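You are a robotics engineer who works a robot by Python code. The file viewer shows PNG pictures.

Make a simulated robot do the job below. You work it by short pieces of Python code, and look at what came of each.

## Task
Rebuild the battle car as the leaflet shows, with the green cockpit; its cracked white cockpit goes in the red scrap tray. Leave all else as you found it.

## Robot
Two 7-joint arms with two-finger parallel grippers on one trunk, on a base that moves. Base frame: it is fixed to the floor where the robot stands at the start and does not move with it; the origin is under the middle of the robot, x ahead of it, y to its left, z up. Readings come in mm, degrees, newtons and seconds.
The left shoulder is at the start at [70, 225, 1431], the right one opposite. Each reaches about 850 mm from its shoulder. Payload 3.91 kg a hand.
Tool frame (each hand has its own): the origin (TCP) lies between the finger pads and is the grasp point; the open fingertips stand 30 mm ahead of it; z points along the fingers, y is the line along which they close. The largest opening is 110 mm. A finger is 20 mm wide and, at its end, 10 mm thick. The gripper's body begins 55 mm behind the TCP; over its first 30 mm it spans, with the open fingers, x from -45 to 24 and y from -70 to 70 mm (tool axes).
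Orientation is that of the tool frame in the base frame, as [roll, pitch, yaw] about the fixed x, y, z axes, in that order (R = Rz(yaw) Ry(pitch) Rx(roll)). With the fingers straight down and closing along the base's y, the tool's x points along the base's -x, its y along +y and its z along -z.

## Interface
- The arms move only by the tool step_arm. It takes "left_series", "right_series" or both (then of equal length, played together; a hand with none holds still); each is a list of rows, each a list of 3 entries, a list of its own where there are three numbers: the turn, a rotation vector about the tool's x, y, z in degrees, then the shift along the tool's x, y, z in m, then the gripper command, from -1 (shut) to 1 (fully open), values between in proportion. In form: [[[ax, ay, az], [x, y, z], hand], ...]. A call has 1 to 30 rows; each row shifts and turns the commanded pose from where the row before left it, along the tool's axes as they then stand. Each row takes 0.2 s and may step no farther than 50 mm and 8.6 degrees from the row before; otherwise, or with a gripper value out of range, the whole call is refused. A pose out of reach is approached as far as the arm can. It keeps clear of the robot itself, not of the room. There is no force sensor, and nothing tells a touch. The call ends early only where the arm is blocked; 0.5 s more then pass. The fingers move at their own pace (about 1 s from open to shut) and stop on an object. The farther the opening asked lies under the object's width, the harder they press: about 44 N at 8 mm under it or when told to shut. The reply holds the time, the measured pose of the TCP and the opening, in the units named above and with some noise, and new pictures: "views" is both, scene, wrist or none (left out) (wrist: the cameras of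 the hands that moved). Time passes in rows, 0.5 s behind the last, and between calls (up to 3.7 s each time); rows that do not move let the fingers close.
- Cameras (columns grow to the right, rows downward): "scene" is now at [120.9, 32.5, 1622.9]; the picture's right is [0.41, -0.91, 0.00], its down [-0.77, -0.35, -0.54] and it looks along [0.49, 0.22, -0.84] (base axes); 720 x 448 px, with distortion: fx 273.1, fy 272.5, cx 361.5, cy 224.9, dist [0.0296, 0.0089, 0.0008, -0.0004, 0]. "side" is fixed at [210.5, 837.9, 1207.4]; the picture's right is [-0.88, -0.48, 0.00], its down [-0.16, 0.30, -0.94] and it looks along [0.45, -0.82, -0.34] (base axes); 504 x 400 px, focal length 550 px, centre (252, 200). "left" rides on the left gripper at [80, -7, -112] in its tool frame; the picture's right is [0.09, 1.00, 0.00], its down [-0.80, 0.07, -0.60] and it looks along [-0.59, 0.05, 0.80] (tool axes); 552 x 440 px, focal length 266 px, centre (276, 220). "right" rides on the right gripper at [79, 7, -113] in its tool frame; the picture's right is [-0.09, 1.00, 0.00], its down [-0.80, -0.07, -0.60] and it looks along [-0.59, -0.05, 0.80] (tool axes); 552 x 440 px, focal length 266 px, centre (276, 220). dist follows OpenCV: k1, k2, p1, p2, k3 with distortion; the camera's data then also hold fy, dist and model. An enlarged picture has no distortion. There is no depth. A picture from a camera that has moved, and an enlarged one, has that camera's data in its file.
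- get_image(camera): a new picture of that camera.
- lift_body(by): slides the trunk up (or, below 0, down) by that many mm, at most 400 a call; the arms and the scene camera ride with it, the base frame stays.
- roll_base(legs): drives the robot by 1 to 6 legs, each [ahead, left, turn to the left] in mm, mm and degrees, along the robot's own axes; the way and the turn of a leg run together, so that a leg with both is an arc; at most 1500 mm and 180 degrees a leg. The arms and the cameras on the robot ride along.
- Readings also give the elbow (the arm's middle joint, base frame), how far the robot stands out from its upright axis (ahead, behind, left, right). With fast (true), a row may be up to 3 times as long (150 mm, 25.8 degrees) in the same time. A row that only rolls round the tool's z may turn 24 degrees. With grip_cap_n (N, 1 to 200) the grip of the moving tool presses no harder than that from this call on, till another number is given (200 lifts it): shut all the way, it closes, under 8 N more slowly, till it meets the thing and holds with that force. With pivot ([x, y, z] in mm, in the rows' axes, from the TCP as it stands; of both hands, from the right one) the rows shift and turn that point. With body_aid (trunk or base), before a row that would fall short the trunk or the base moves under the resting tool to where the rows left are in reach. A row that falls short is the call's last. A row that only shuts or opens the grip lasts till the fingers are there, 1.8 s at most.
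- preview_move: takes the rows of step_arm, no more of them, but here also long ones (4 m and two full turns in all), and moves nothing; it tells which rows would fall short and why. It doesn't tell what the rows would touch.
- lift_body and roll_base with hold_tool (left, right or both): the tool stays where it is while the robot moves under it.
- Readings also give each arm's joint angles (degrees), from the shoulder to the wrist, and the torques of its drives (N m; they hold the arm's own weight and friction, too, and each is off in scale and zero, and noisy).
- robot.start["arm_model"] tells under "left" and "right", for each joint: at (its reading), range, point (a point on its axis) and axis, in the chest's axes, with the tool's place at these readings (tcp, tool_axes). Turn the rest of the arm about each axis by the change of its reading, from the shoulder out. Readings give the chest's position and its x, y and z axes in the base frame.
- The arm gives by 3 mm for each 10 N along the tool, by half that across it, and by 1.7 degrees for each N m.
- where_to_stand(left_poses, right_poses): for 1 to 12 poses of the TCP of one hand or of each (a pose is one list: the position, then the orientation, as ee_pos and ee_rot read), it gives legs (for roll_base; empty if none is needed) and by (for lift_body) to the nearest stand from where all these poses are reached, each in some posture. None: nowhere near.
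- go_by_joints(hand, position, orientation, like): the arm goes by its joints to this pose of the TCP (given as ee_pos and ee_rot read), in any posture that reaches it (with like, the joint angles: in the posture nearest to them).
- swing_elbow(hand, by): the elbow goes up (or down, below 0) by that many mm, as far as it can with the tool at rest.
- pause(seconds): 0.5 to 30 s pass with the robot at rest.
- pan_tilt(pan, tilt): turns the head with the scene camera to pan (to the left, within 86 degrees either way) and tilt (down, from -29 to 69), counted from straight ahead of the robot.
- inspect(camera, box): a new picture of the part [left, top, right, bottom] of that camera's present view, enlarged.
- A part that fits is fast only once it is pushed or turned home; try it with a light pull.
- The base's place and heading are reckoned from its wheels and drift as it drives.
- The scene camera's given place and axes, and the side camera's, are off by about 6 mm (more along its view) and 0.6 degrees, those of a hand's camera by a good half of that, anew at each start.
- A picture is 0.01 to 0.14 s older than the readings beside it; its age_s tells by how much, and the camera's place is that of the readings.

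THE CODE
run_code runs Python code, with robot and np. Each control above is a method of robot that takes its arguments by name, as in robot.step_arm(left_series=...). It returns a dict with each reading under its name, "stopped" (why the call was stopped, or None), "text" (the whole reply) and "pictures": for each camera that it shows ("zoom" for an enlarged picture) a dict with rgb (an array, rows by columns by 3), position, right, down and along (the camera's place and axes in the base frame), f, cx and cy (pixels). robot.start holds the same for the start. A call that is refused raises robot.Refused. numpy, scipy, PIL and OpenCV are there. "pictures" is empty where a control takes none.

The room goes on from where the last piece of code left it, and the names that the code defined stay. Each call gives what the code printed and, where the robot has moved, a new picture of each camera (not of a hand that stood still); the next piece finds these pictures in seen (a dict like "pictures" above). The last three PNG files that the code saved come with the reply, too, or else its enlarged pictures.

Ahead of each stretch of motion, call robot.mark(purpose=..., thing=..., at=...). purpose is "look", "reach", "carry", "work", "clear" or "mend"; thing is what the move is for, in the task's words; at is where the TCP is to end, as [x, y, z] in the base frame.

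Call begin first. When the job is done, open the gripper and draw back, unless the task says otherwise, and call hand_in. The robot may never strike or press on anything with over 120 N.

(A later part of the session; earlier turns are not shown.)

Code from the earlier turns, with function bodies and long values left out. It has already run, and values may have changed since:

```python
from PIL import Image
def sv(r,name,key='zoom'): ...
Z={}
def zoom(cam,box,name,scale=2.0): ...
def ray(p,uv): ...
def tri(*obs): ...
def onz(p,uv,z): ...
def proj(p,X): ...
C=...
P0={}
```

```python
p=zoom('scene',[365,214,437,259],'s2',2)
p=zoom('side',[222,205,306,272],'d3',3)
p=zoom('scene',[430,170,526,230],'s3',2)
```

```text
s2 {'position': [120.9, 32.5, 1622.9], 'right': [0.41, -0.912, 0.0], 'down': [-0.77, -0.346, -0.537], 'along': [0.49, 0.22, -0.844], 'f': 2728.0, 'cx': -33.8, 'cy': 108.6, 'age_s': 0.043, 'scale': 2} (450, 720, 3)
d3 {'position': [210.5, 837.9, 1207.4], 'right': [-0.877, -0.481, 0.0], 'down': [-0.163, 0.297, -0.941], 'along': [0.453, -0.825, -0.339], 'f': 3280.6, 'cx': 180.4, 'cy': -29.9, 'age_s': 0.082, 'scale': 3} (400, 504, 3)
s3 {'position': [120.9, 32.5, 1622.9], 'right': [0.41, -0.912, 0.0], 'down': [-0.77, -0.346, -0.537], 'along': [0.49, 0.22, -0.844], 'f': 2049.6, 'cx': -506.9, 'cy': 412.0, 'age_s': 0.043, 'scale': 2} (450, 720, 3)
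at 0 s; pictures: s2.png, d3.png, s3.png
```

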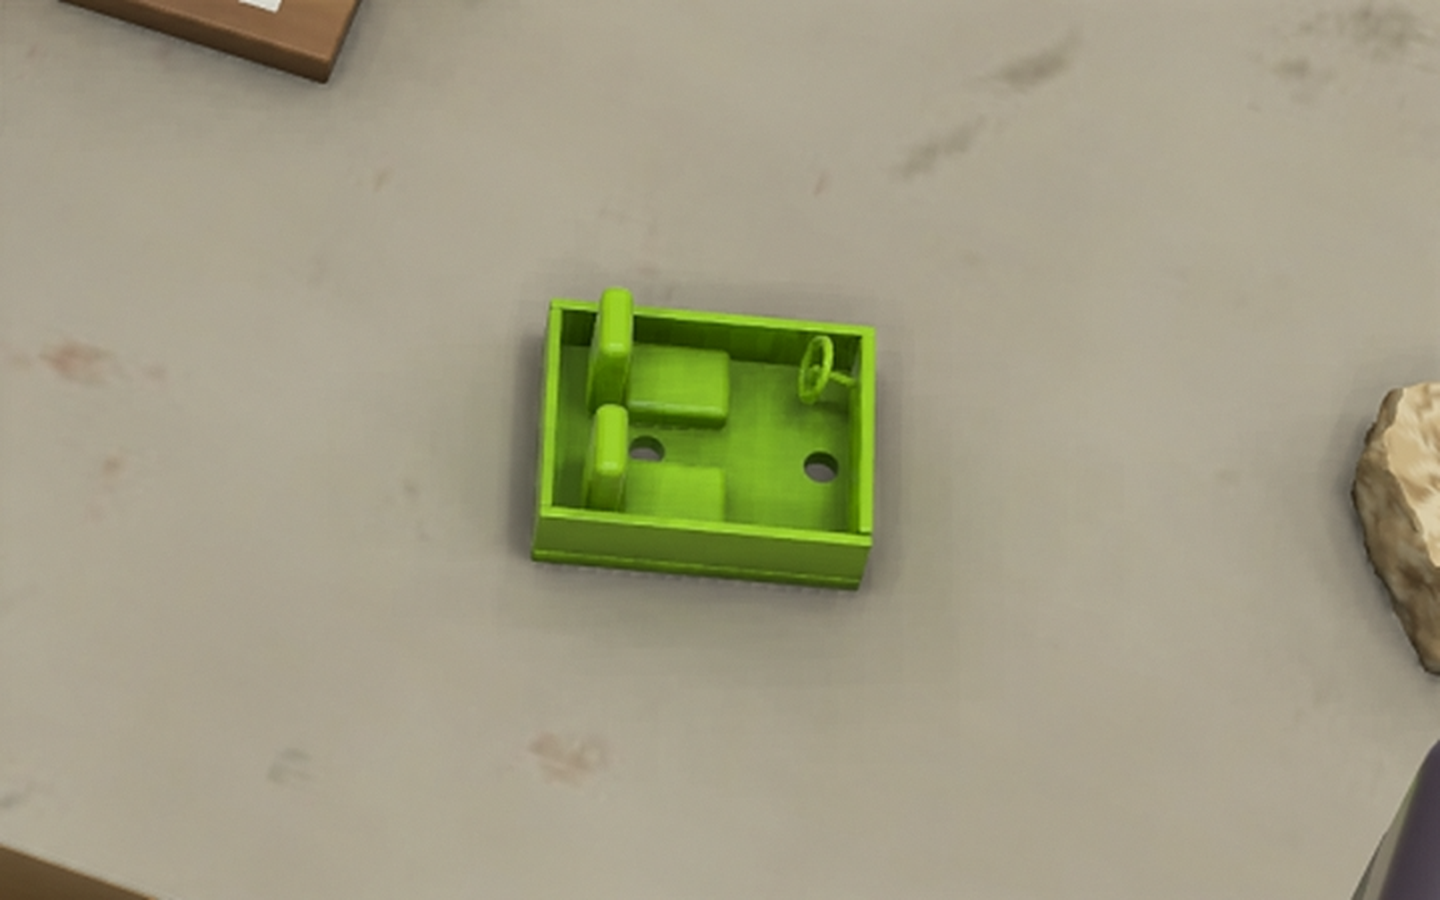

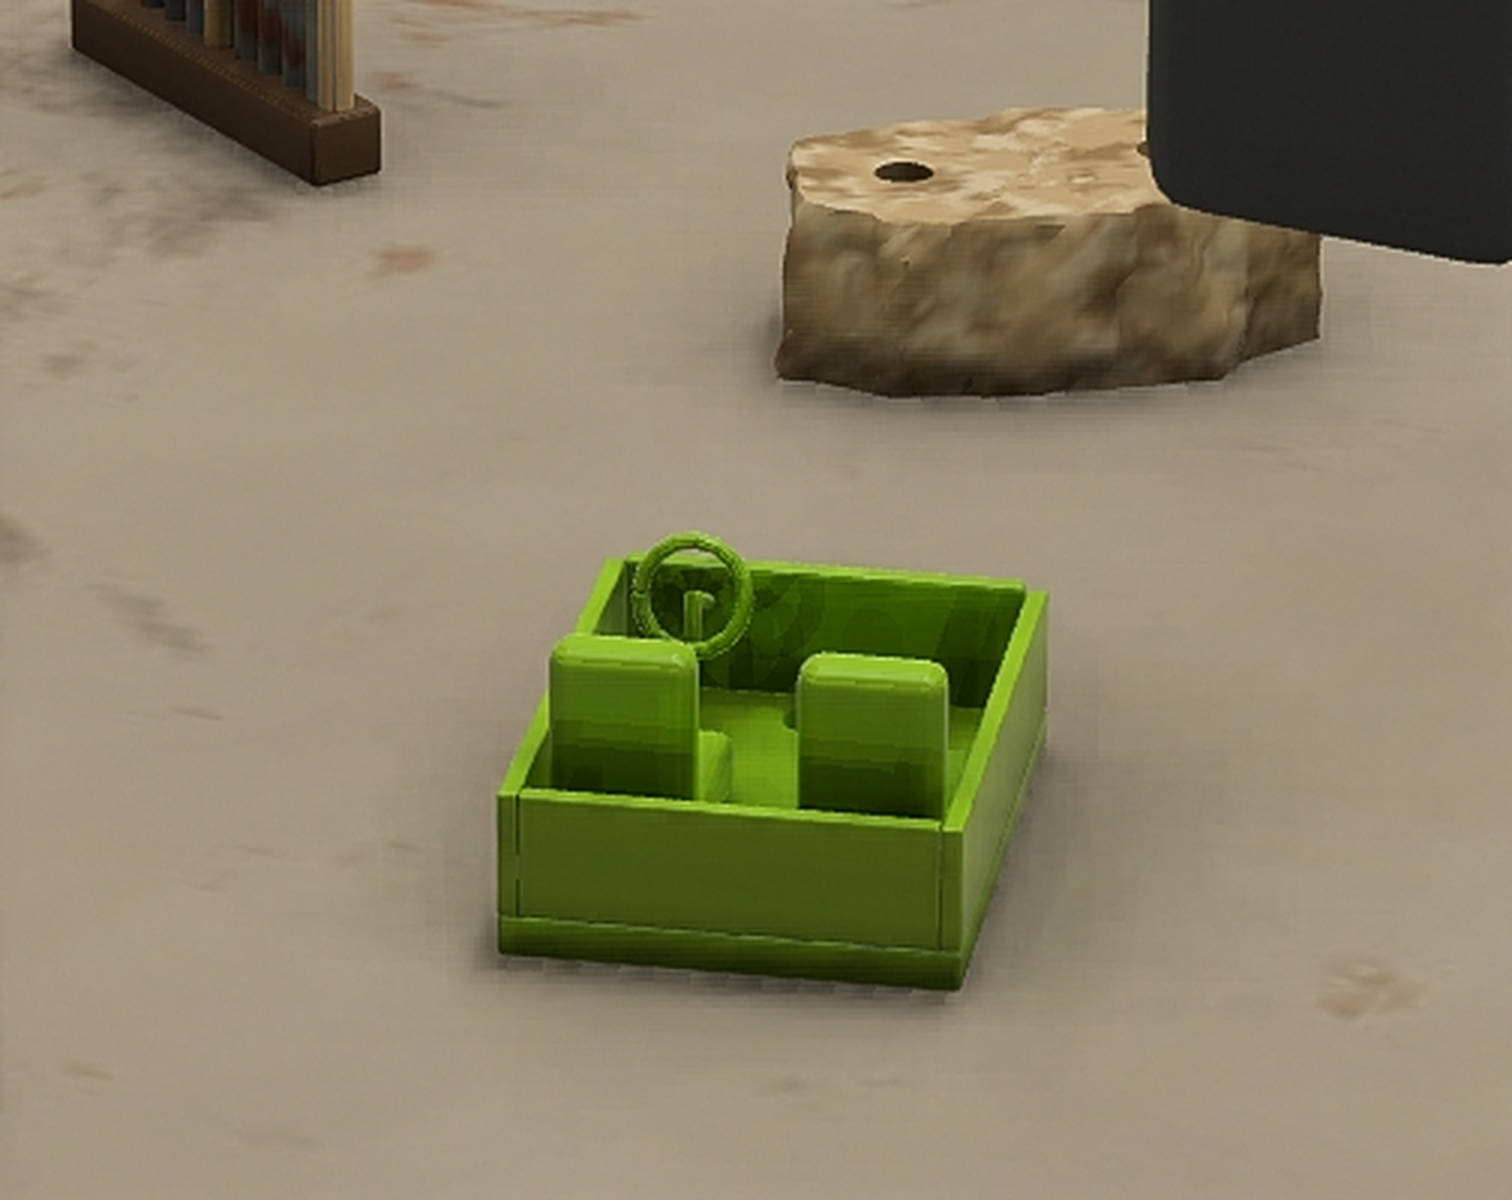

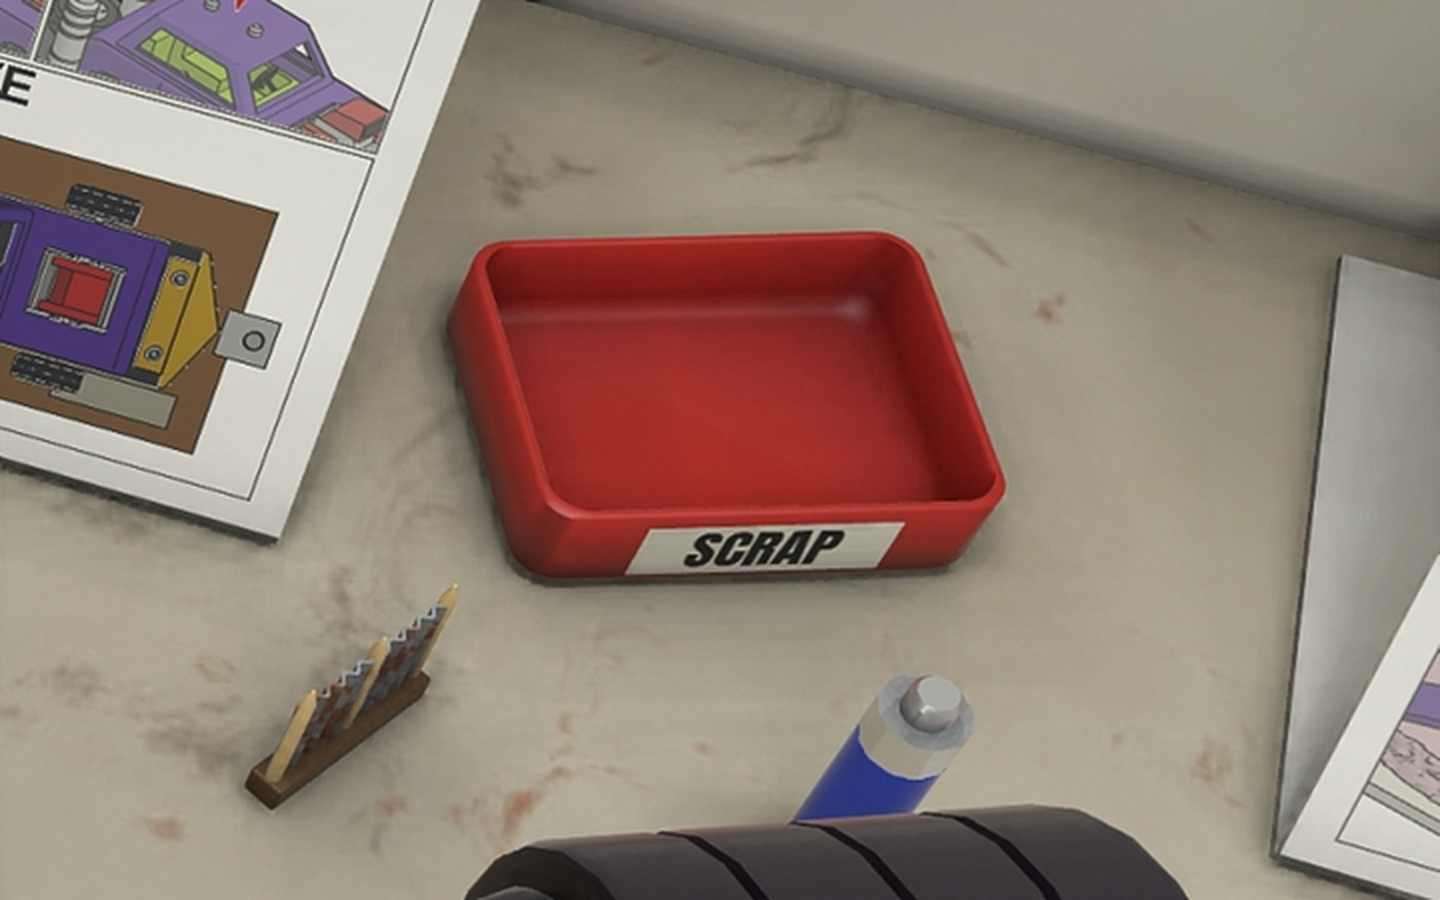

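```python
G={'rn':((540,514),(962,831)),'rf':((551,299),(498,795)),'fn':((871,544),(1047,592)),'ff':((876,327),(609,559)),'rn_b':((531,559),(961,990)),'fn_b':((858,589),(1046,745))}
PG={}
for k,(a,b) in G.items():
    x,e=tri(('s2',a),('d3',b));PG[k]=x;print(k,x,np.round(e,1))
print('len',np.linalg.norm(PG['rn']-PG['fn']),np.linalg.norm(PG['rf']-PG['ff']),'wid',np.linalg.norm(PG['rn']-PG['rf']),np.linalg.norm(PG['fn']-PG['ff']))
d=(PG['fn']+PG['ff']-PG['rn']-PG['rf']);print('heading',np.degrees(np.arctan2(d[1],d[0])),'centre',(PG['fn']+PG['ff']+PG['rn']+PG['rf'])/4)
zt=PG['rn_b'][2]
print('holes',onz('s2',(647,449),zt+3.5),onz('s2',(820,466),zt+3.5))
print('tray rim',[onz('s3',uv,zt+30) for uv in [(470,243),(912,230),(1012,505),(556,520)]])
print('tray base',[onz('s3',uv,zt) for uv in [(520,582),(960,568),(440,315)]])
print('leaflet bottom',onz('s3',(278,540),zt),onz('s1',(340,82),zt))
print('other leaflet',onz('s3',(1272,858),zt),onz('s3',(1340,258),zt))
print('fence',onz('s3',(272,808),zt),onz('s3',(430,690),zt))
print('wall',onz('s3',(540,0),zt),onz('s3',(1440,240),zt))
print('edge',onz('s2',(0,846),zt),onz('s2',(150,897),zt), onz('s1',(0,465),zt),onz('s1',(275,0),zt))
p=zoom('scene',[280,70,520,290],'s4',2)
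p=zoom('side',[0,50,330,400],'d4',3)
```

```text
rn [563.8 121.6 834.3] [2.9 2.9]
rf [603.8 134.7 834.2] [2.8 2.8]
fn [580.8  69.8 834. ] [3. 3.]
ff [620.9  82.6 834. ] [3.1 3.1]
rn_b [563.8 121.7 818.7] [3. 3.]
fn_b [580.8  69.8 818.3] [3.2 3.2]
len 54.51165755554115 54.82489271078646 wid 42.03778759991637 42.03698243044088
heading -71.82543883464506 centre [592.3 102.2 834.1]
holes [593.2 111.6 822.2] [602.   83.7 822.2]
tray rim [array([875. , -29.5, 848.7]), array([ 923.8, -128. ,  848.7]), array([ 847.5, -164.7,  848.7]), array([799.1, -67.7, 848.7])]
tray base [array([803.2, -67.8, 818.7]), array([ 851.1, -164.1,  818.7]), array([877.6, -30.5, 818.7])]
leaflet bottom [791.6 -11.2 818.7] [768.7 416.8 818.7]
other leaflet [ 796.3 -244.3  818.7] [ 990.2 -235.5  818.7]
fence [715.  -29.7 818.7] [763.1 -55.4 818.7]
wall [995.6 -29.3 818.7] [1006.9 -258.1  818.7]
edge [481.9 182.2 818.7] [483.5 156.4 818.7] [643.7 433.4 818.7] [784.7 441.  818.7]
s4 {'position': [120.9, 32.5, 1622.9], 'right': [0.41, -0.912, 0.0], 'down': [-0.77, -0.346, -0.537], 'along': [0.49, 0.22, -0.844], 'f': 561.7, 'cx': 282.2, 'cy': 316.2, 'age_s': 0.043, 'scale': 2} (450, 720, 3)
d4 {'position': [210.5, 837.9, 1207.4], 'right': [-0.877, -0.481, 0.0], 'down': [-0.163, 0.297, -0.941], 'along': [0.453, -0.825, -0.339], 'f': 628.0, 'cx': 288.0, 'cy': 171.4, 'age_s': 0.082, 'scale': 3} (400, 504, 3)
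at 0 s; pictures: s4.png, d4.png
```

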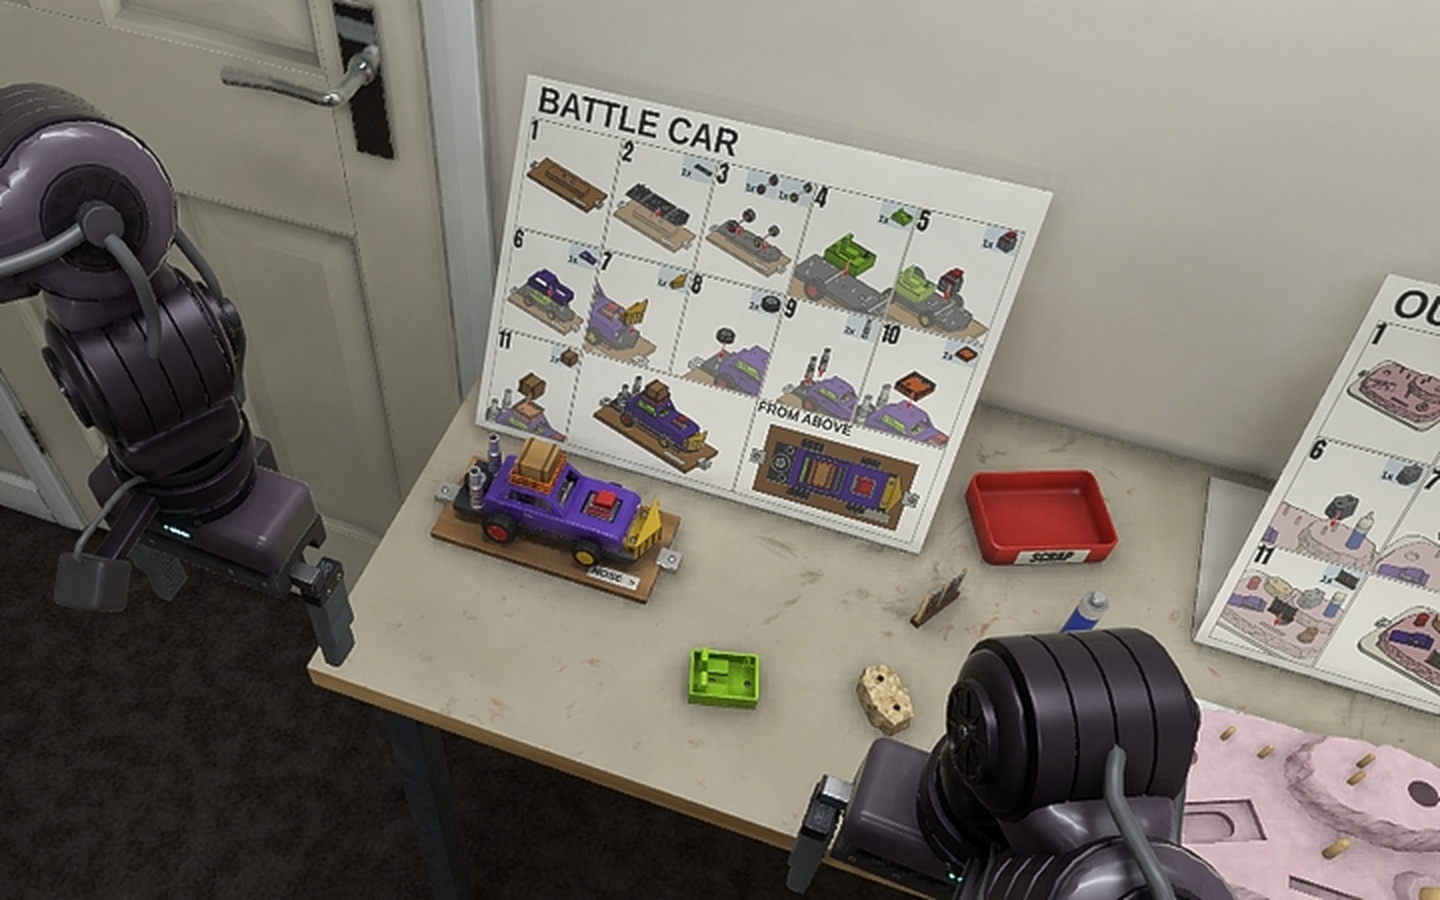

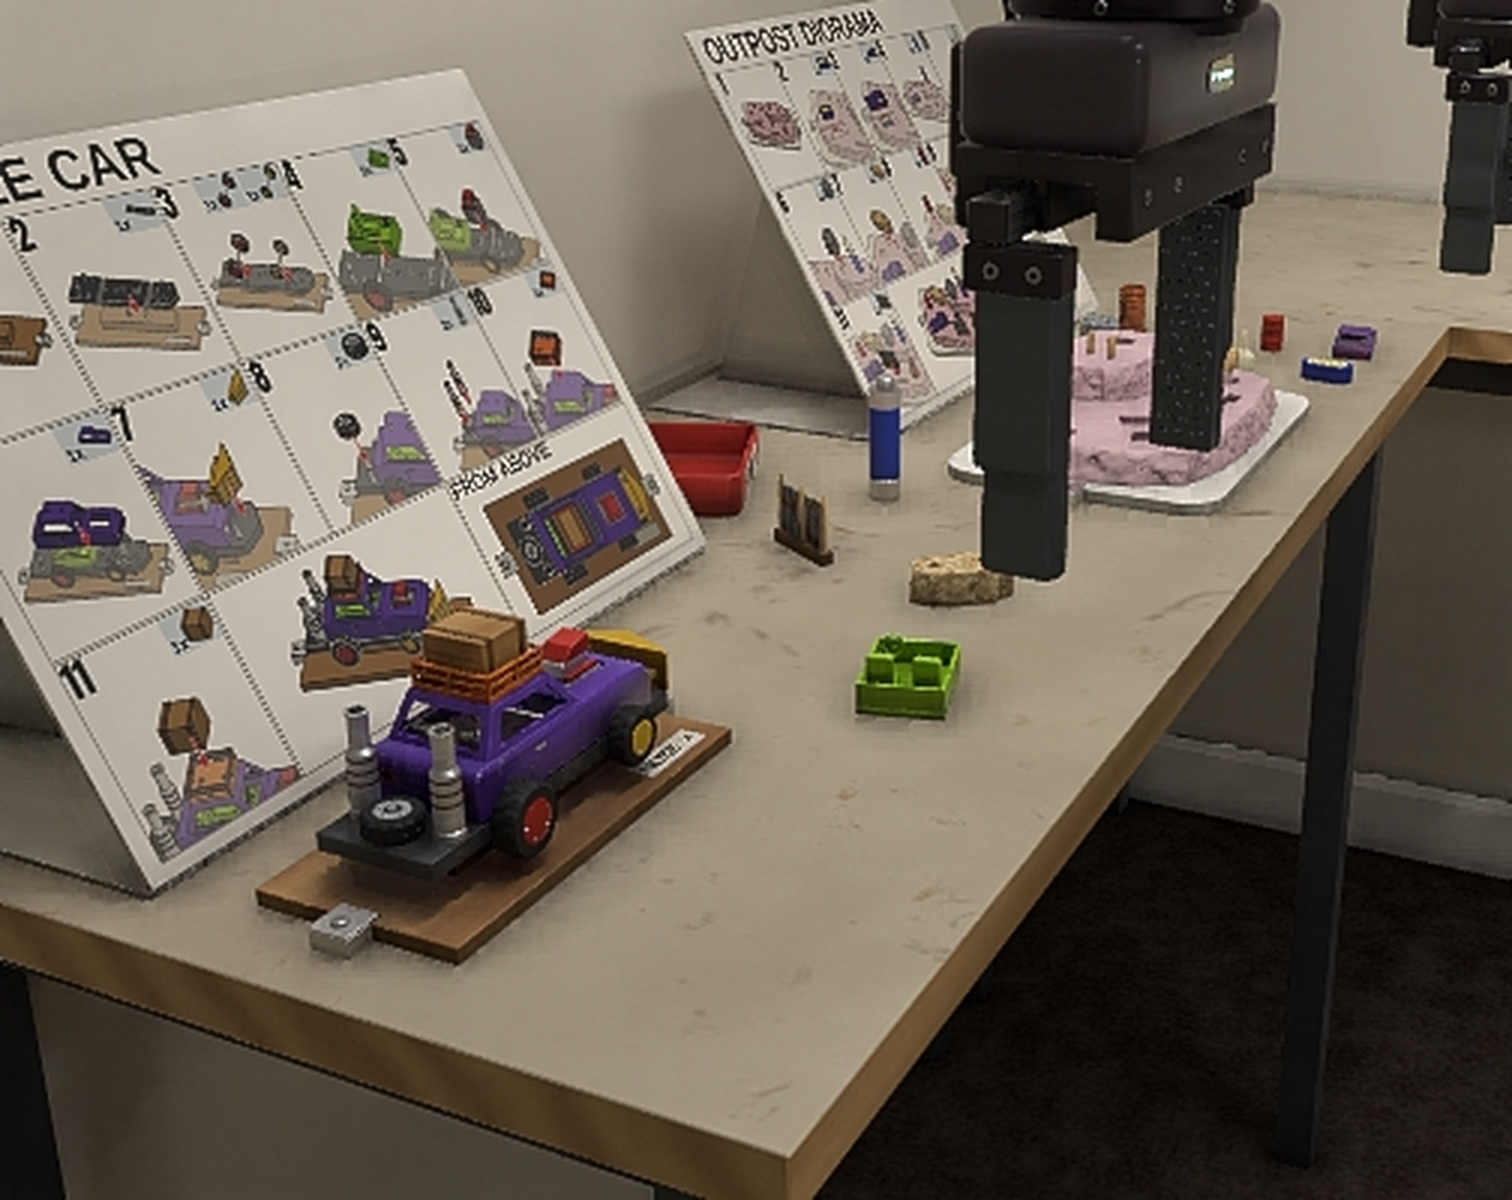

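```python
print('leaflet top right',tri(('s4',(1052,191)),('d4',(463,69))))
print('table corner',tri(('s4',(308,668)),('d4',(788,1160))))
print('bottle top',tri(('s3',(932,695)),('d4',(884,378))))
L=[[680,287,883,180,0,93.1],[680,287,960,180,0,93.1],[600,480,980,180,0,93.1]]
Rr=[[680,297,883,180,0,-86.9],[680,297,960,180,0,-86.9],[861,-98,855,180,0,-70],[861,-98,960,180,0,-70],[594,96,852,180,0,-71.8],[594,96,960,180,0,-71.8]]
r=robot.where_to_stand(left_poses=L,right_poses=Rr);print(r['text'])
from scipy.spatial.transform import Rotation as Rot
AM=robot.start['arm_model']
def fk(side,q):
    m=AM[side];R=np.eye(3);t=np.zeros(3);pts=[]
    for i in range(7):
        a=np.array(m['axis'][i]);a=a/np.linalg.norm(a);p=np.array(m['point'][i])
        pts.append(R@p+t)
        Ri=Rot.from_rotvec(a*np.radians(q[i]-m['at'][i])).as_matrix()
        t=R@(p-Ri@p)+t;R=R@Ri
    return R@np.array(m['tcp'])+t,R@np.array(m['tool_axes']).T,np.array(pts)
for s in('left','right'):
    pts=np.array(AM[s]['point']);print(s,np.linalg.norm(pts[3]-pts[1]),np.linalg.norm(pts[4]-pts[3]),np.linalg.norm(pts[5]-pts[4]),np.linalg.norm(pts[5]-AM[s]['tcp']))
```

```text
leaflet top right (array([ 934.3,   -2.7, 1087.5]), [np.float64(4.854598937181045), np.float64(4.854598937181026)])
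table corner (array([467.6, 422.7, 817.5]), [np.float64(1.6157280686641062), np.float64(1.6157280686640678)])
bottle top (array([ 740. , -145.7,  896.2]), [np.float64(3.1029706322362993), np.float64(3.102970632236149)])
legs: [[300.0, 150.0, 0.0]]
by: -200.0
left 300.6646138141301 285.65122089709337 74.97112777596455 190.002552614432
right 300.7077152319175 285.72689757878936 74.9760628467513 190.00255261443203
at 0 s; pictures: scene, side
```

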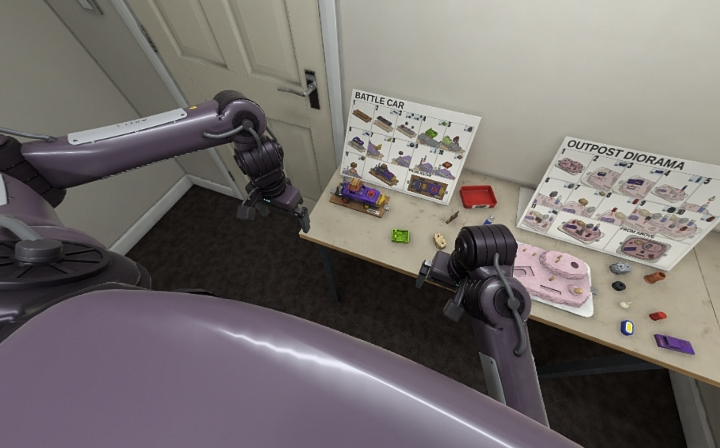

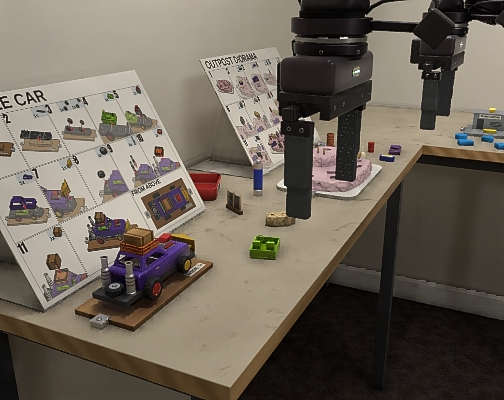

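```python
for c in('left','right'):
    r=robot.get_image(camera=c);p=dict(r['pictures'][c]);Z[c+'0']=p
    print(c,{k:v for k,v in p.items() if k!='rgb'})
p=zoom('right',[138,0,414,220],'r0z',2)
print('leg foot L (right cam)',onz('right0',(383,84),0),'leg foot R',onz('right0',(132,120),0),'left cam leg',onz('left0',(275,84),0))
for z in(0,100,200,300):print(z,onz('right0',(290,9),z),onz('right0',(252,0),z),onz('right0',(325,0),z))
p=zoom('left',[100,110,460,330],'l0z',2)
```

```text
left {'position': array([ 312.6,  352.8, 1172.9]), 'right': array([-0.1,  1. , -0. ]), 'down': array([0.8, 0.1, 0.6]), 'along': array([ 0.6,  0.1, -0.8]), 'f': 266.5, 'cx': 276.0, 'cy': 220.0, 'age_s': 0.046}
right {'position': array([ 292.7,  -50.7, 1171.9]), 'right': array([ 0.1,  1. , -0. ]), 'down': array([ 0.8, -0.1,  0.6]), 'along': array([ 0.6, -0.1, -0.8]), 'f': 266.5, 'cx': 276.0, 'cy': 220.0, 'age_s': 0.045}
r0z {'position': [292.7, -50.7, 1171.9], 'right': [0.087, 0.996, -0.0], 'down': [0.801, -0.069, 0.595], 'along': [0.592, -0.052, -0.804], 'f': 533.0, 'cx': 276.0, 'cy': 440.0, 'age_s': 0.045, 'scale': 2} (440, 552, 3)
leg foot L (right cam) [523.6 355.2   0. ] leg foot R [ 572.2 -694.4    0. ] left cam leg [505.2 364.3   0. ]
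0 [258.3   0.3   0. ] [ 223.2 -126.9    0. ] [244.6 120.    0. ]
100 [261.2  -4.  100. ] [ 229.1 -120.4  100. ] [248.7 105.5 100. ]
200 [264.2  -8.4 200. ] [ 235.  -113.9  200. ] [252.8  90.9 200. ]
300 [267.1 -12.8 300. ] [ 241.  -107.4  300. ] [256.9  76.3 300. ]
l0z {'position': [312.6, 352.8, 1172.9], 'right': [-0.087, 0.996, -0.001], 'down': [0.802, 0.07, 0.593], 'along': [0.591, 0.05, -0.805], 'f': 408.6, 'cx': 269.9, 'cy': 220.0, 'age_s': 0.046, 'scale': 2} (440, 552, 3)
at 0 s; pictures: r0z.png, l0z.png
```

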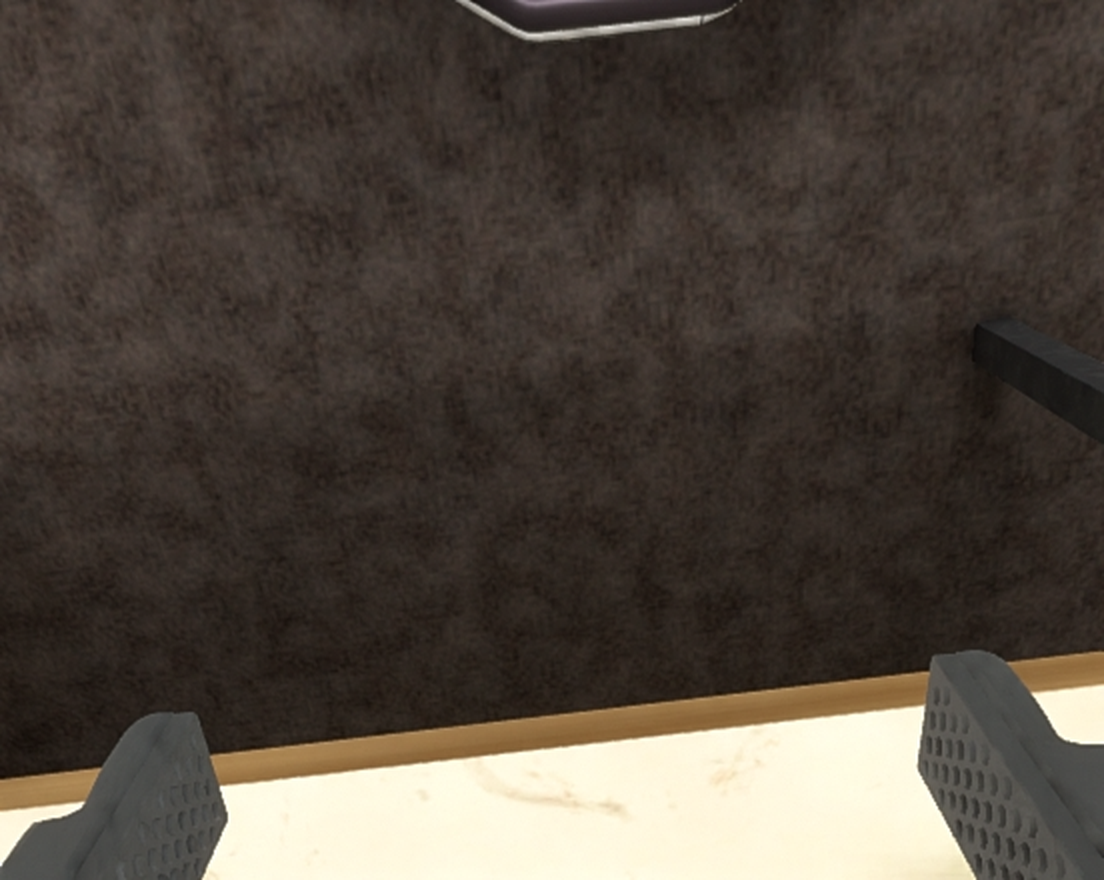

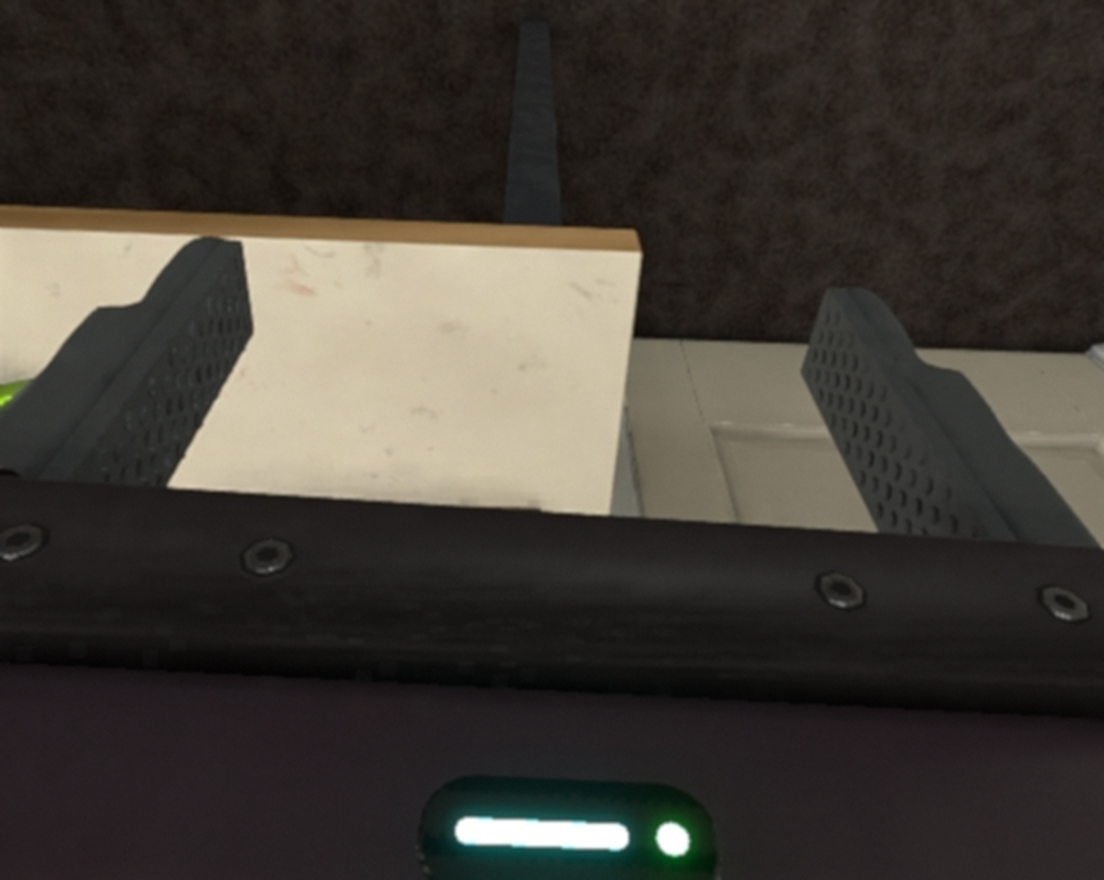

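```python
from scipy.optimize import least_squares
def Rrpy(rpy): return Rot.from_euler('xyz',rpy,degrees=True).as_matrix()
def ik(side,pos,R,chest,q0,w=0.02):
    rg=np.array(AM[side]['range'])
    def f(q):
        p,Rq,_=fk(side,q)
        return np.r_[p+chest-pos,np.degrees(Rot.from_matrix(Rq@R.T).as_rotvec())*3,w*(q-q0)]
    s=least_squares(f,np.clip(q0,rg[:,0]+3,rg[:,1]-3),bounds=(rg[:,0]+2,rg[:,1]-2))
    return s.x,np.linalg.norm(s.fun[:6]),fk(side,s.x)[2][3]+chest
for ch in([264,142,1280],[264,142,1230],[284,152,1310]):
    ch=np.array(ch);print('chest',ch)
    for side,PP in(('left',L),('right',Rr)):
        q=np.array(AM[side]['at'])
        for P in PP:
            q,e,el=ik(side,np.array(P[:3]),Rrpy(P[3:]),ch,q)
            print(side,P[:3],q.round(0),round(e,1),el.round(0))
```

```text
chest [ 264  142 1280]
left [680, 287, 883] [ 67.  40. -87. 102. -82. -19.  63.] 0.0 [ 555.  541. 1188.]
left [680, 287, 960] [ 87.  41. -97. 110. -82.  -5.  72.] 0.0 [ 569.  547. 1266.]
left [600, 480, 980] [ 103.   84. -112.  126.  -82.   -4.   45.] 0.0 [ 383.  661. 1286.]
right [680, 297, 883] [  20.  -21.  -41.   72.   -9. -101.  -39.] 0.1 [ 438.   35. 1026.]
right [680, 297, 960] [  26.  -21.  -49.   79.   17. -112.  -58.] 0.0 [ 461.   37. 1039.]
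right [861, -98, 855] [  31.    1.    3.   64.   -9.  -95. -104.] 0.0 [ 501.  -91. 1033.]
right [861, -98, 960] [  35.   -1.    4.   76.   -9. -110. -105.] 0.0 [ 517.  -84. 1045.]
right [594, 96, 852] [  -9.    6.  -34.  113.    1. -103.  -74.] 0.0 [ 302. -106.  981.]
right [594, 96, 960] [  -7.    5.  -34.  128.    0. -113.  -74.] 21.3 [ 309. -100.  980.]
chest [ 264  142 1230]
left [680, 287, 883] [ 80.  41. -94. 107. -82. -10.  69.] 0.0 [ 567.  545. 1189.]
left [680, 287, 960] [  99.   41. -102.  114.  -82.    4.   75.] 0.0 [ 567.  547. 1263.]
left [600, 480, 980] [ 142.   78. -145.  128.  -82.    6.   49.] 7.8 [ 389.  655. 1282.]
right [680, 297, 883] [  23.  -21.  -46.   77.   10. -108.  -52.] 0.1 [449.  36. 982.]
right [680, 297, 960] [  25.  -21.  -47.   86.   12. -113.  -53.] 19.3 [461.  36. 988.]
right [861, -98, 855] [  32.    0.    4.   70.  -11. -103. -103.] 0.0 [506. -87. 987.]
right [861, -98, 960] [  36.    1.    1.   80.   -0. -113. -111.] 13.6 [ 523.  -90. 1000.]
right [594, 96, 852] [  -4.    8.  -38.  119.    9. -111.  -78.] 0.0 [ 323. -113.  931.]
right [594, 96, 960] [  -8.    5.  -34.  135.    0. -113.  -74.] 43.5 [ 308. -101.  931.]
chest [ 284  152 1310]
left [680, 287, 883] [ 59.  38. -82. 101. -82. -26.  62.] 0.0 [ 563.  546. 1185.]
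left [680, 287, 960] [ 80.  40. -95. 111. -82. -11.  73.] 0.0 [ 587.  554. 1266.]
left [600, 480, 980] [ 80.  85. -95. 128. -79. -10.  46.] 0.0 [ 396.  672. 1301.]
right [680, 297, 883] [ 16. -19. -38.  72. -31. -98. -21.] 0.0 [ 445.   36. 1047.]
right [680, 297, 960] [  17.  -21.  -41.   83.  -12. -109.  -37.] 0.0 [ 444.   45. 1051.]
right [861, -98, 855] [ 29.   3.   7.  62. -37. -91. -81.] 0.0 [ 513.  -95. 1058.]
right [861, -98, 960] [  32.   -4.   16.   76.  -37. -110.  -86.] 0.0 [ 525.  -59. 1066.]
right [594, 96, 852] [-15.   2. -23. 112. -33. -98. -53.] 0.0 [ 289.  -76. 1016.]
right [594, 96, 960] [ -10.    7.  -34.  127.   -0. -113.  -73.] 6.9 [ 314. -100. 1012.]
at 0 s; pictures: none, as the robot has not moved
```

```python
def ikm(side,pos,R,stand,q0):
    X,Y,H,Zc=stand;Rb=Rot.from_euler('z',H,degrees=True).as_matrix();ch=np.array([X,Y,Zc])+Rb@np.array([4,2,0])
    pl=Rb.T@(pos-ch);Rl=Rb.T@R
    rg=np.array(AM[side]['range']);mid=rg.mean(1);hw=(rg[:,1]-rg[:,0])/2
    def f(q):
        p,Rq,_=fk(side,q)
        return np.r_[p-pl,np.degrees(Rot.from_matrix(Rq@Rl.T).as_rotvec())*3,0.004*(q-q0),1.0*((q-mid)/hw)**6]
    s=least_squares(f,np.clip(q0,rg[:,0]+3,rg[:,1]-3),bounds=(rg[:,0]+1,rg[:,1]-1))
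    q=s.x
    return q,np.linalg.norm(s.fun[:6]),Rb@fk(side,q)[2][3]+ch,np.min(np.minimum(q-rg[:,0],rg[:,1]-q))
L=[[680,287,883,180,0,93.1],[680,287,960,180,0,93.1],[600,480,960,180,0,93.1]]
Rr=[[680,297,883,180,0,-86.9],[680,297,960,180,0,-86.9],[861,-98,855,180,0,-70],[861,-98,940,180,0,-70],[594,96,852,180,0,-71.8],[594,96,940,180,0,-71.8]]
for st in([260,140,0,1330],[260,140,15,1330],[250,130,15,1330],[250,150,10,1310],[240,130,20,1330]):
    print('stand',st)
    for side,PP in(('left',L),('right',Rr)):
        q=np.array(AM[side]['at'])
        for P in PP:
            q,e,el,mg=ikm(side,np.array(P[:3]),Rrpy(P[3:]),st,q)
            print(' ',side,P[:3],q.round(0),round(e,1),el.round(0),round(mg))
```

```text
stand [260, 140, 0, 1330]
  left [680, 287, 883] [  76.   36. -108.   98.  -65.  -14.   63.] 0.0 [ 575.  526. 1265.] 19
  left [680, 287, 960] [  94.   36. -116.  108.  -66.   -4.   73.] 0.0 [ 582.  528. 1341.] 18
  left [600, 480, 960] [  88.   80. -111.  121.  -70.  -12.   41.] 0.0 [ 398.  657. 1322.] 14
  right [680, 297, 883] [ 20. -20. -41.  65. -14. -93. -34.] 0.0 [ 441.   30. 1075.] 3
  right [680, 297, 960] [  22.  -20.  -49.   74.   17. -105.  -58.] 0.0 [ 448.   33. 1080.] 3
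  right [861, -98, 855] [ 33.   4.   2.  53. -25. -86. -89.] 0.0 [ 509. -105. 1089.] 27
  right [861, -98, 940] [  32.   -0.    7.   68.  -20. -101.  -96.] 0.0 [ 507.  -87. 1087.] 14
  right [594, 96, 852] [-10.   6. -33. 106.  -5. -95. -70.] 0.0 [ 295. -106. 1032.] 20
  right [594, 96, 940] [  -7.    5.  -35.  118.    1. -109.  -74.] 0.0 [ 310. -102. 1030.] 6
stand [260, 140, 15, 1330]
  left [680, 287, 883] [  79.   14. -111.   83.  -65.   -8.   58.] 0.0 [ 535.  502. 1267.] 19
  left [680, 287, 960] [  94.   14. -116.   94.  -65.    3.   67.] 0.0 [ 540.  505. 1345.] 19
  left [600, 480, 960] [  94.   53. -117.  110.  -67.   -5.   43.] 0.0 [ 398.  647. 1337.] 17
  right [680, 297, 883] [ 13. -10. -33.  81.  -7. -97. -38.] 0.0 [ 450.   21. 1047.] 13
  right [680, 297, 960] [  17.   -9.  -38.   90.   11. -109.  -50.] 0.0 [ 469.   23. 1053.] 6
  right [861, -98, 855] [ 19.   7.  23.  71. -25. -92. -94.] 0.0 [ 507.  -75. 1055.] 23
  right [861, -98, 940] [  20.    5.   22.   84.  -10. -105. -108.] 0.0 [ 511.  -63. 1056.] 10
  right [594, 96, 852] [-22.   9. -22. 116.   5. -92. -75.] 0.0 [ 308. -123. 1047.] 23
  right [594, 96, 940] [ -19.    9.  -22.  128.    4. -107.  -73.] 0.0 [ 319. -120. 1043.] 8
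stand [250, 130, 15, 1330]
  left [680, 287, 883] [  79.   14. -110.   81.  -65.   -7.   55.] 0.0 [ 524.  494. 1267.] 19
  left [680, 287, 960] [  94.   15. -116.   91.  -65.    4.   65.] 0.0 [ 529.  498. 1344.] 19
  left [600, 480, 960] [  94.   53. -117.  107.  -67.   -4.   41.] 0.0 [ 389.  636. 1338.] 17
  right [680, 297, 883] [ 15. -11. -32.  77.  -9. -96. -36.] 0.0 [ 450.   21. 1053.] 12
  right [680, 297, 960] [  19.  -10.  -38.   86.   13. -108.  -52.] 0.0 [ 467.   23. 1059.] 7
  right [861, -98, 855] [ 20.   8.  21.  69. -24. -91. -94.] 0.0 [ 506.  -84. 1059.] 24
  right [861, -98, 940] [  22.    6.   21.   82.  -11. -104. -106.] 0.0 [ 509.  -71. 1060.] 11
  right [594, 96, 852] [-19.   8. -22. 114.   4. -93. -74.] 0.0 [ 309. -125. 1042.] 22
  right [594, 96, 940] [ -17.    8.  -22.  126.    3. -108.  -72.] 0.0 [ 321. -121. 1039.] 7
stand [250, 150, 10, 1310]
  left [680, 287, 883] [  82.   19. -112.   88.  -66.   -6.   62.] 0.0 [ 548.  511. 1266.] 18
  left [680, 287, 960] [  98.   19. -117.   98.  -65.    5.   71.] 0.0 [ 549.  513. 1343.] 19
  left [600, 480, 960] [  99.   59. -119.  115.  -69.   -4.   46.] 0.0 [ 402.  657. 1329.] 15
  right [680, 297, 883] [ 16. -12. -36.  79.  -0. -99. -45.] 0.0 [ 440.   31. 1035.] 11
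  right [680, 297, 960] [  21.  -12.  -41.   87.   15. -111.  -55.] 0.0 [ 462.   33. 1044.] 4
  right [861, -98, 855] [ 25.   7.  16.  67. -20. -93. -98.] 0.0 [ 505.  -75. 1048.] 22
  right [861, -98, 940] [  26.    5.   16.   79.   -8. -106. -108.] 0.0 [ 511.  -67. 1051.] 9
  right [594, 96, 852] [-17.   8. -24. 115.   4. -97. -77.] 0.0 [ 297. -106. 1019.] 18
  right [594, 96, 940] [ -14.    7.  -24.  127.    3. -112.  -76.] 0.0 [ 312.  -98. 1015.] 3
stand [240, 130, 20, 1330]
  left [680, 287, 883] [  79.    6. -111.   72.  -66.   -4.   51.] 0.0 [ 501.  475. 1266.] 18
  left [680, 287, 960] [  94.    6. -116.   83.  -65.    7.   61.] 0.0 [ 506.  482. 1342.] 19
  left [600, 480, 960] [  95.   43. -117.  101.  -66.   -1.   40.] 0.0 [ 382.  623. 1341.] 18
  right [680, 297, 883] [ 14.  -8. -27.  81.  -8. -97. -37.] 0.0 [ 448.   23. 1048.] 15
  right [680, 297, 960] [  17.   -7.  -32.   90.   10. -109.  -50.] 0.0 [ 465.   25. 1053.] 6
  right [861, -98, 855] [ 19.  10.  28.  70. -26. -91. -93.] 0.0 [ 508.  -75. 1057.] 24
  right [861, -98, 940] [  20.    7.   27.   83.  -12. -105. -107.] 0.0 [ 511.  -61. 1058.] 10
  right [594, 96, 852] [-22.   7. -16. 116.   5. -93. -75.] 0.0 [ 305. -119. 1046.] 22
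  right [594, 96, 940] [ -20.    8.  -17.  128.    4. -107.  -74.] 0.0 [ 317. -118. 1043.] 8
at 0 s; pictures: none, as the robot has not moved
```

```python
robot.mark(purpose='reach',thing='battle car',at=[540,584,970])
r=robot.roll_base(legs=[[271,101,15]]);print(r['text'])
if r['stopped'] is None:
    r=robot.lift_body(by=-90);print(r['text'])
last=r
```

```text
t: 2.9
left_ee_pos: [547.5, 585.6, 1061.8]
left_ee_rot: [-179.9, 0.0, -165.0]
left_width: 109.9
left_joint angles: [41.6, 72.8, -53.7, 107.9, -83.6, -15.5, 119.8]
left_joint torques: [9.51, 7.52, 7.16, 2.28, 0.12, 0.04, 0.07]
left_elbow: [275.0, 664.6, 1361.4]
right_ee_pos: [634.6, 175.7, 1058.4]
right_ee_rot: [-179.9, -0.2, -164.9]
right_width: 110.0
right_joint angles: [-3.1, 2.1, -29.3, 116.4, 0.8, -112.6, 28.7]
right_joint torques: [6.1, -3.75, 0.06, 7.77, -0.05, -0.02, 0.02]
right_elbow: [389.0, -62.3, 1132.0]
trunk travel left (down, up): [-926.0, 14.0]
robot x, y, heading: [261.3, 134.7, 15.0]
stands out: [459.0, 265.0, 582.0, 294.0]
chest position: [265.1, 140.2, 1430.2]
chest axes: [[0.9658, 0.2591, -0.0034], [-0.2591, 0.9658, -0.0019], [0.0027, 0.0027, 1.0]]
head pan, tilt: [24.2, 57.3]
t: 4.5
left_ee_pos: [546.8, 583.5, 972.0]
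left_ee_rot: [-179.9, 0.0, -165.0]
left_width: 109.9
left_joint angles: [41.6, 72.8, -53.7, 107.9, -83.6, -15.5, 119.8]
left_joint torques: [9.45, 6.83, 6.88, 1.7, 0.16, -0.02, -0.04]
left_elbow: [273.1, 663.6, 1270.3]
right_ee_pos: [634.8, 175.5, 970.0]
right_ee_rot: [-179.9, -0.2, -164.9]
right_width: 110.0
right_joint angles: [-3.0, 2.2, -29.4, 116.3, 1.0, -112.6, 28.5]
right_joint torques: [6.06, -3.42, 0.16, 6.99, -0.05, 0.08, 0.04]
right_elbow: [391.6, -66.8, 1037.8]
trunk travel left (down, up): [-836.0, 104.0]
robot x, y, heading: [261.2, 134.7, 15.0]
stands out: [458.0, 265.0, 582.0, 295.0]
chest position: [264.0, 139.3, 1340.2]
chest axes: [[0.9658, 0.2591, -0.0026], [-0.2591, 0.9658, -0.0016], [0.0021, 0.0023, 1.0]]
head pan, tilt: [24.2, 57.3]
at 5 s; pictures: scene, right, left, side
```

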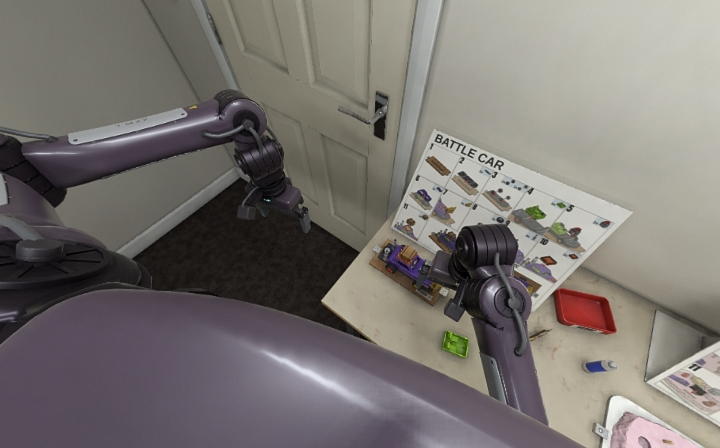

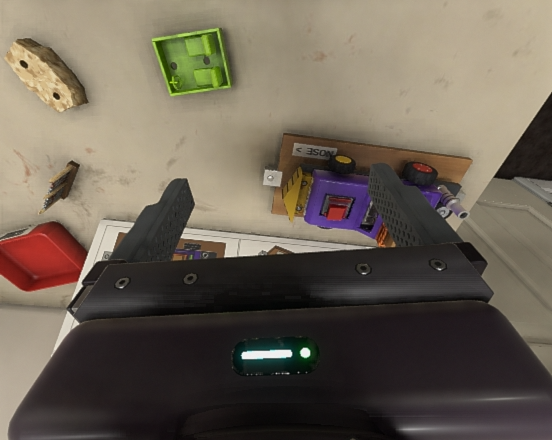

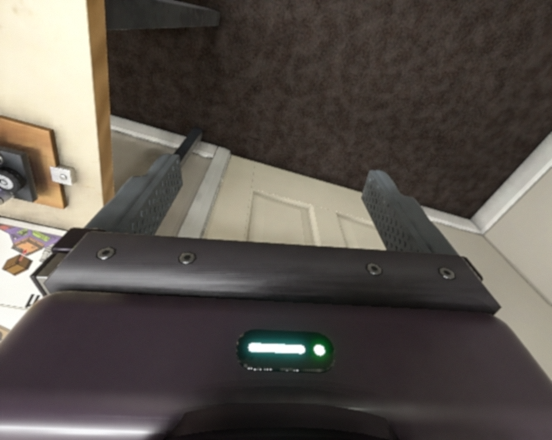

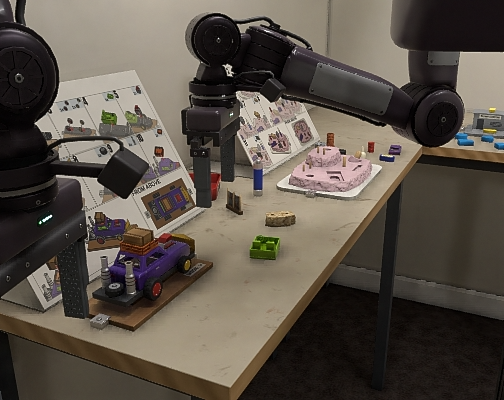

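```python
def zoom(cam,box,name,scale=2.0,verbose=False):
    r=robot.inspect(camera=cam,box=[int(round(b)) for b in box])
    p=r['pictures']['zoom']
    im=Image.fromarray(np.array(p['rgb']).astype(np.uint8))
    if scale!=1: im=im.resize((int(im.width*scale),int(im.height*scale)),Image.LANCZOS)
    im.save(name+'.png')
    p=dict(p); p['scale']=scale;p['cam']=cam
    for s in('left','right'):
        p[s+'_ee']=(np.array(last[s+'_ee_pos']),np.array(last[s+'_ee_rot']),last[s+'_width'])
    Z[name]=p
    if verbose: print(name,{k:v for k,v in p.items() if k!='rgb'})
    return p
r=robot.get_image(camera='right');print(r.keys());print([ (k,np.array(v).round(5).tolist()) for k,v in r['pictures']['right'].items() if k!='rgb'])
p=zoom('right',[130,10,260,114],'r1a',2.5)
p=zoom('right',[255,100,485,283],'r1b',2.5)
p=zoom('side',[180,120,300,270],'d5',3)
```

```text
dict_keys(['stopped', 'text', 'taken', 'pictures'])
[('position', [556.0, 162.2, 1081.5]), ('right', [-0.1752, 0.9845, -0.0037]), ('down', [0.792, 0.1431, 0.5935]), ('along', [0.5848, 0.1011, -0.8048]), ('f', 266.5), ('cx', 276.0), ('cy', 220.0), ('age_s', 0.043)]
at 5 s; pictures: r1a.png, r1b.png, d5.png
```

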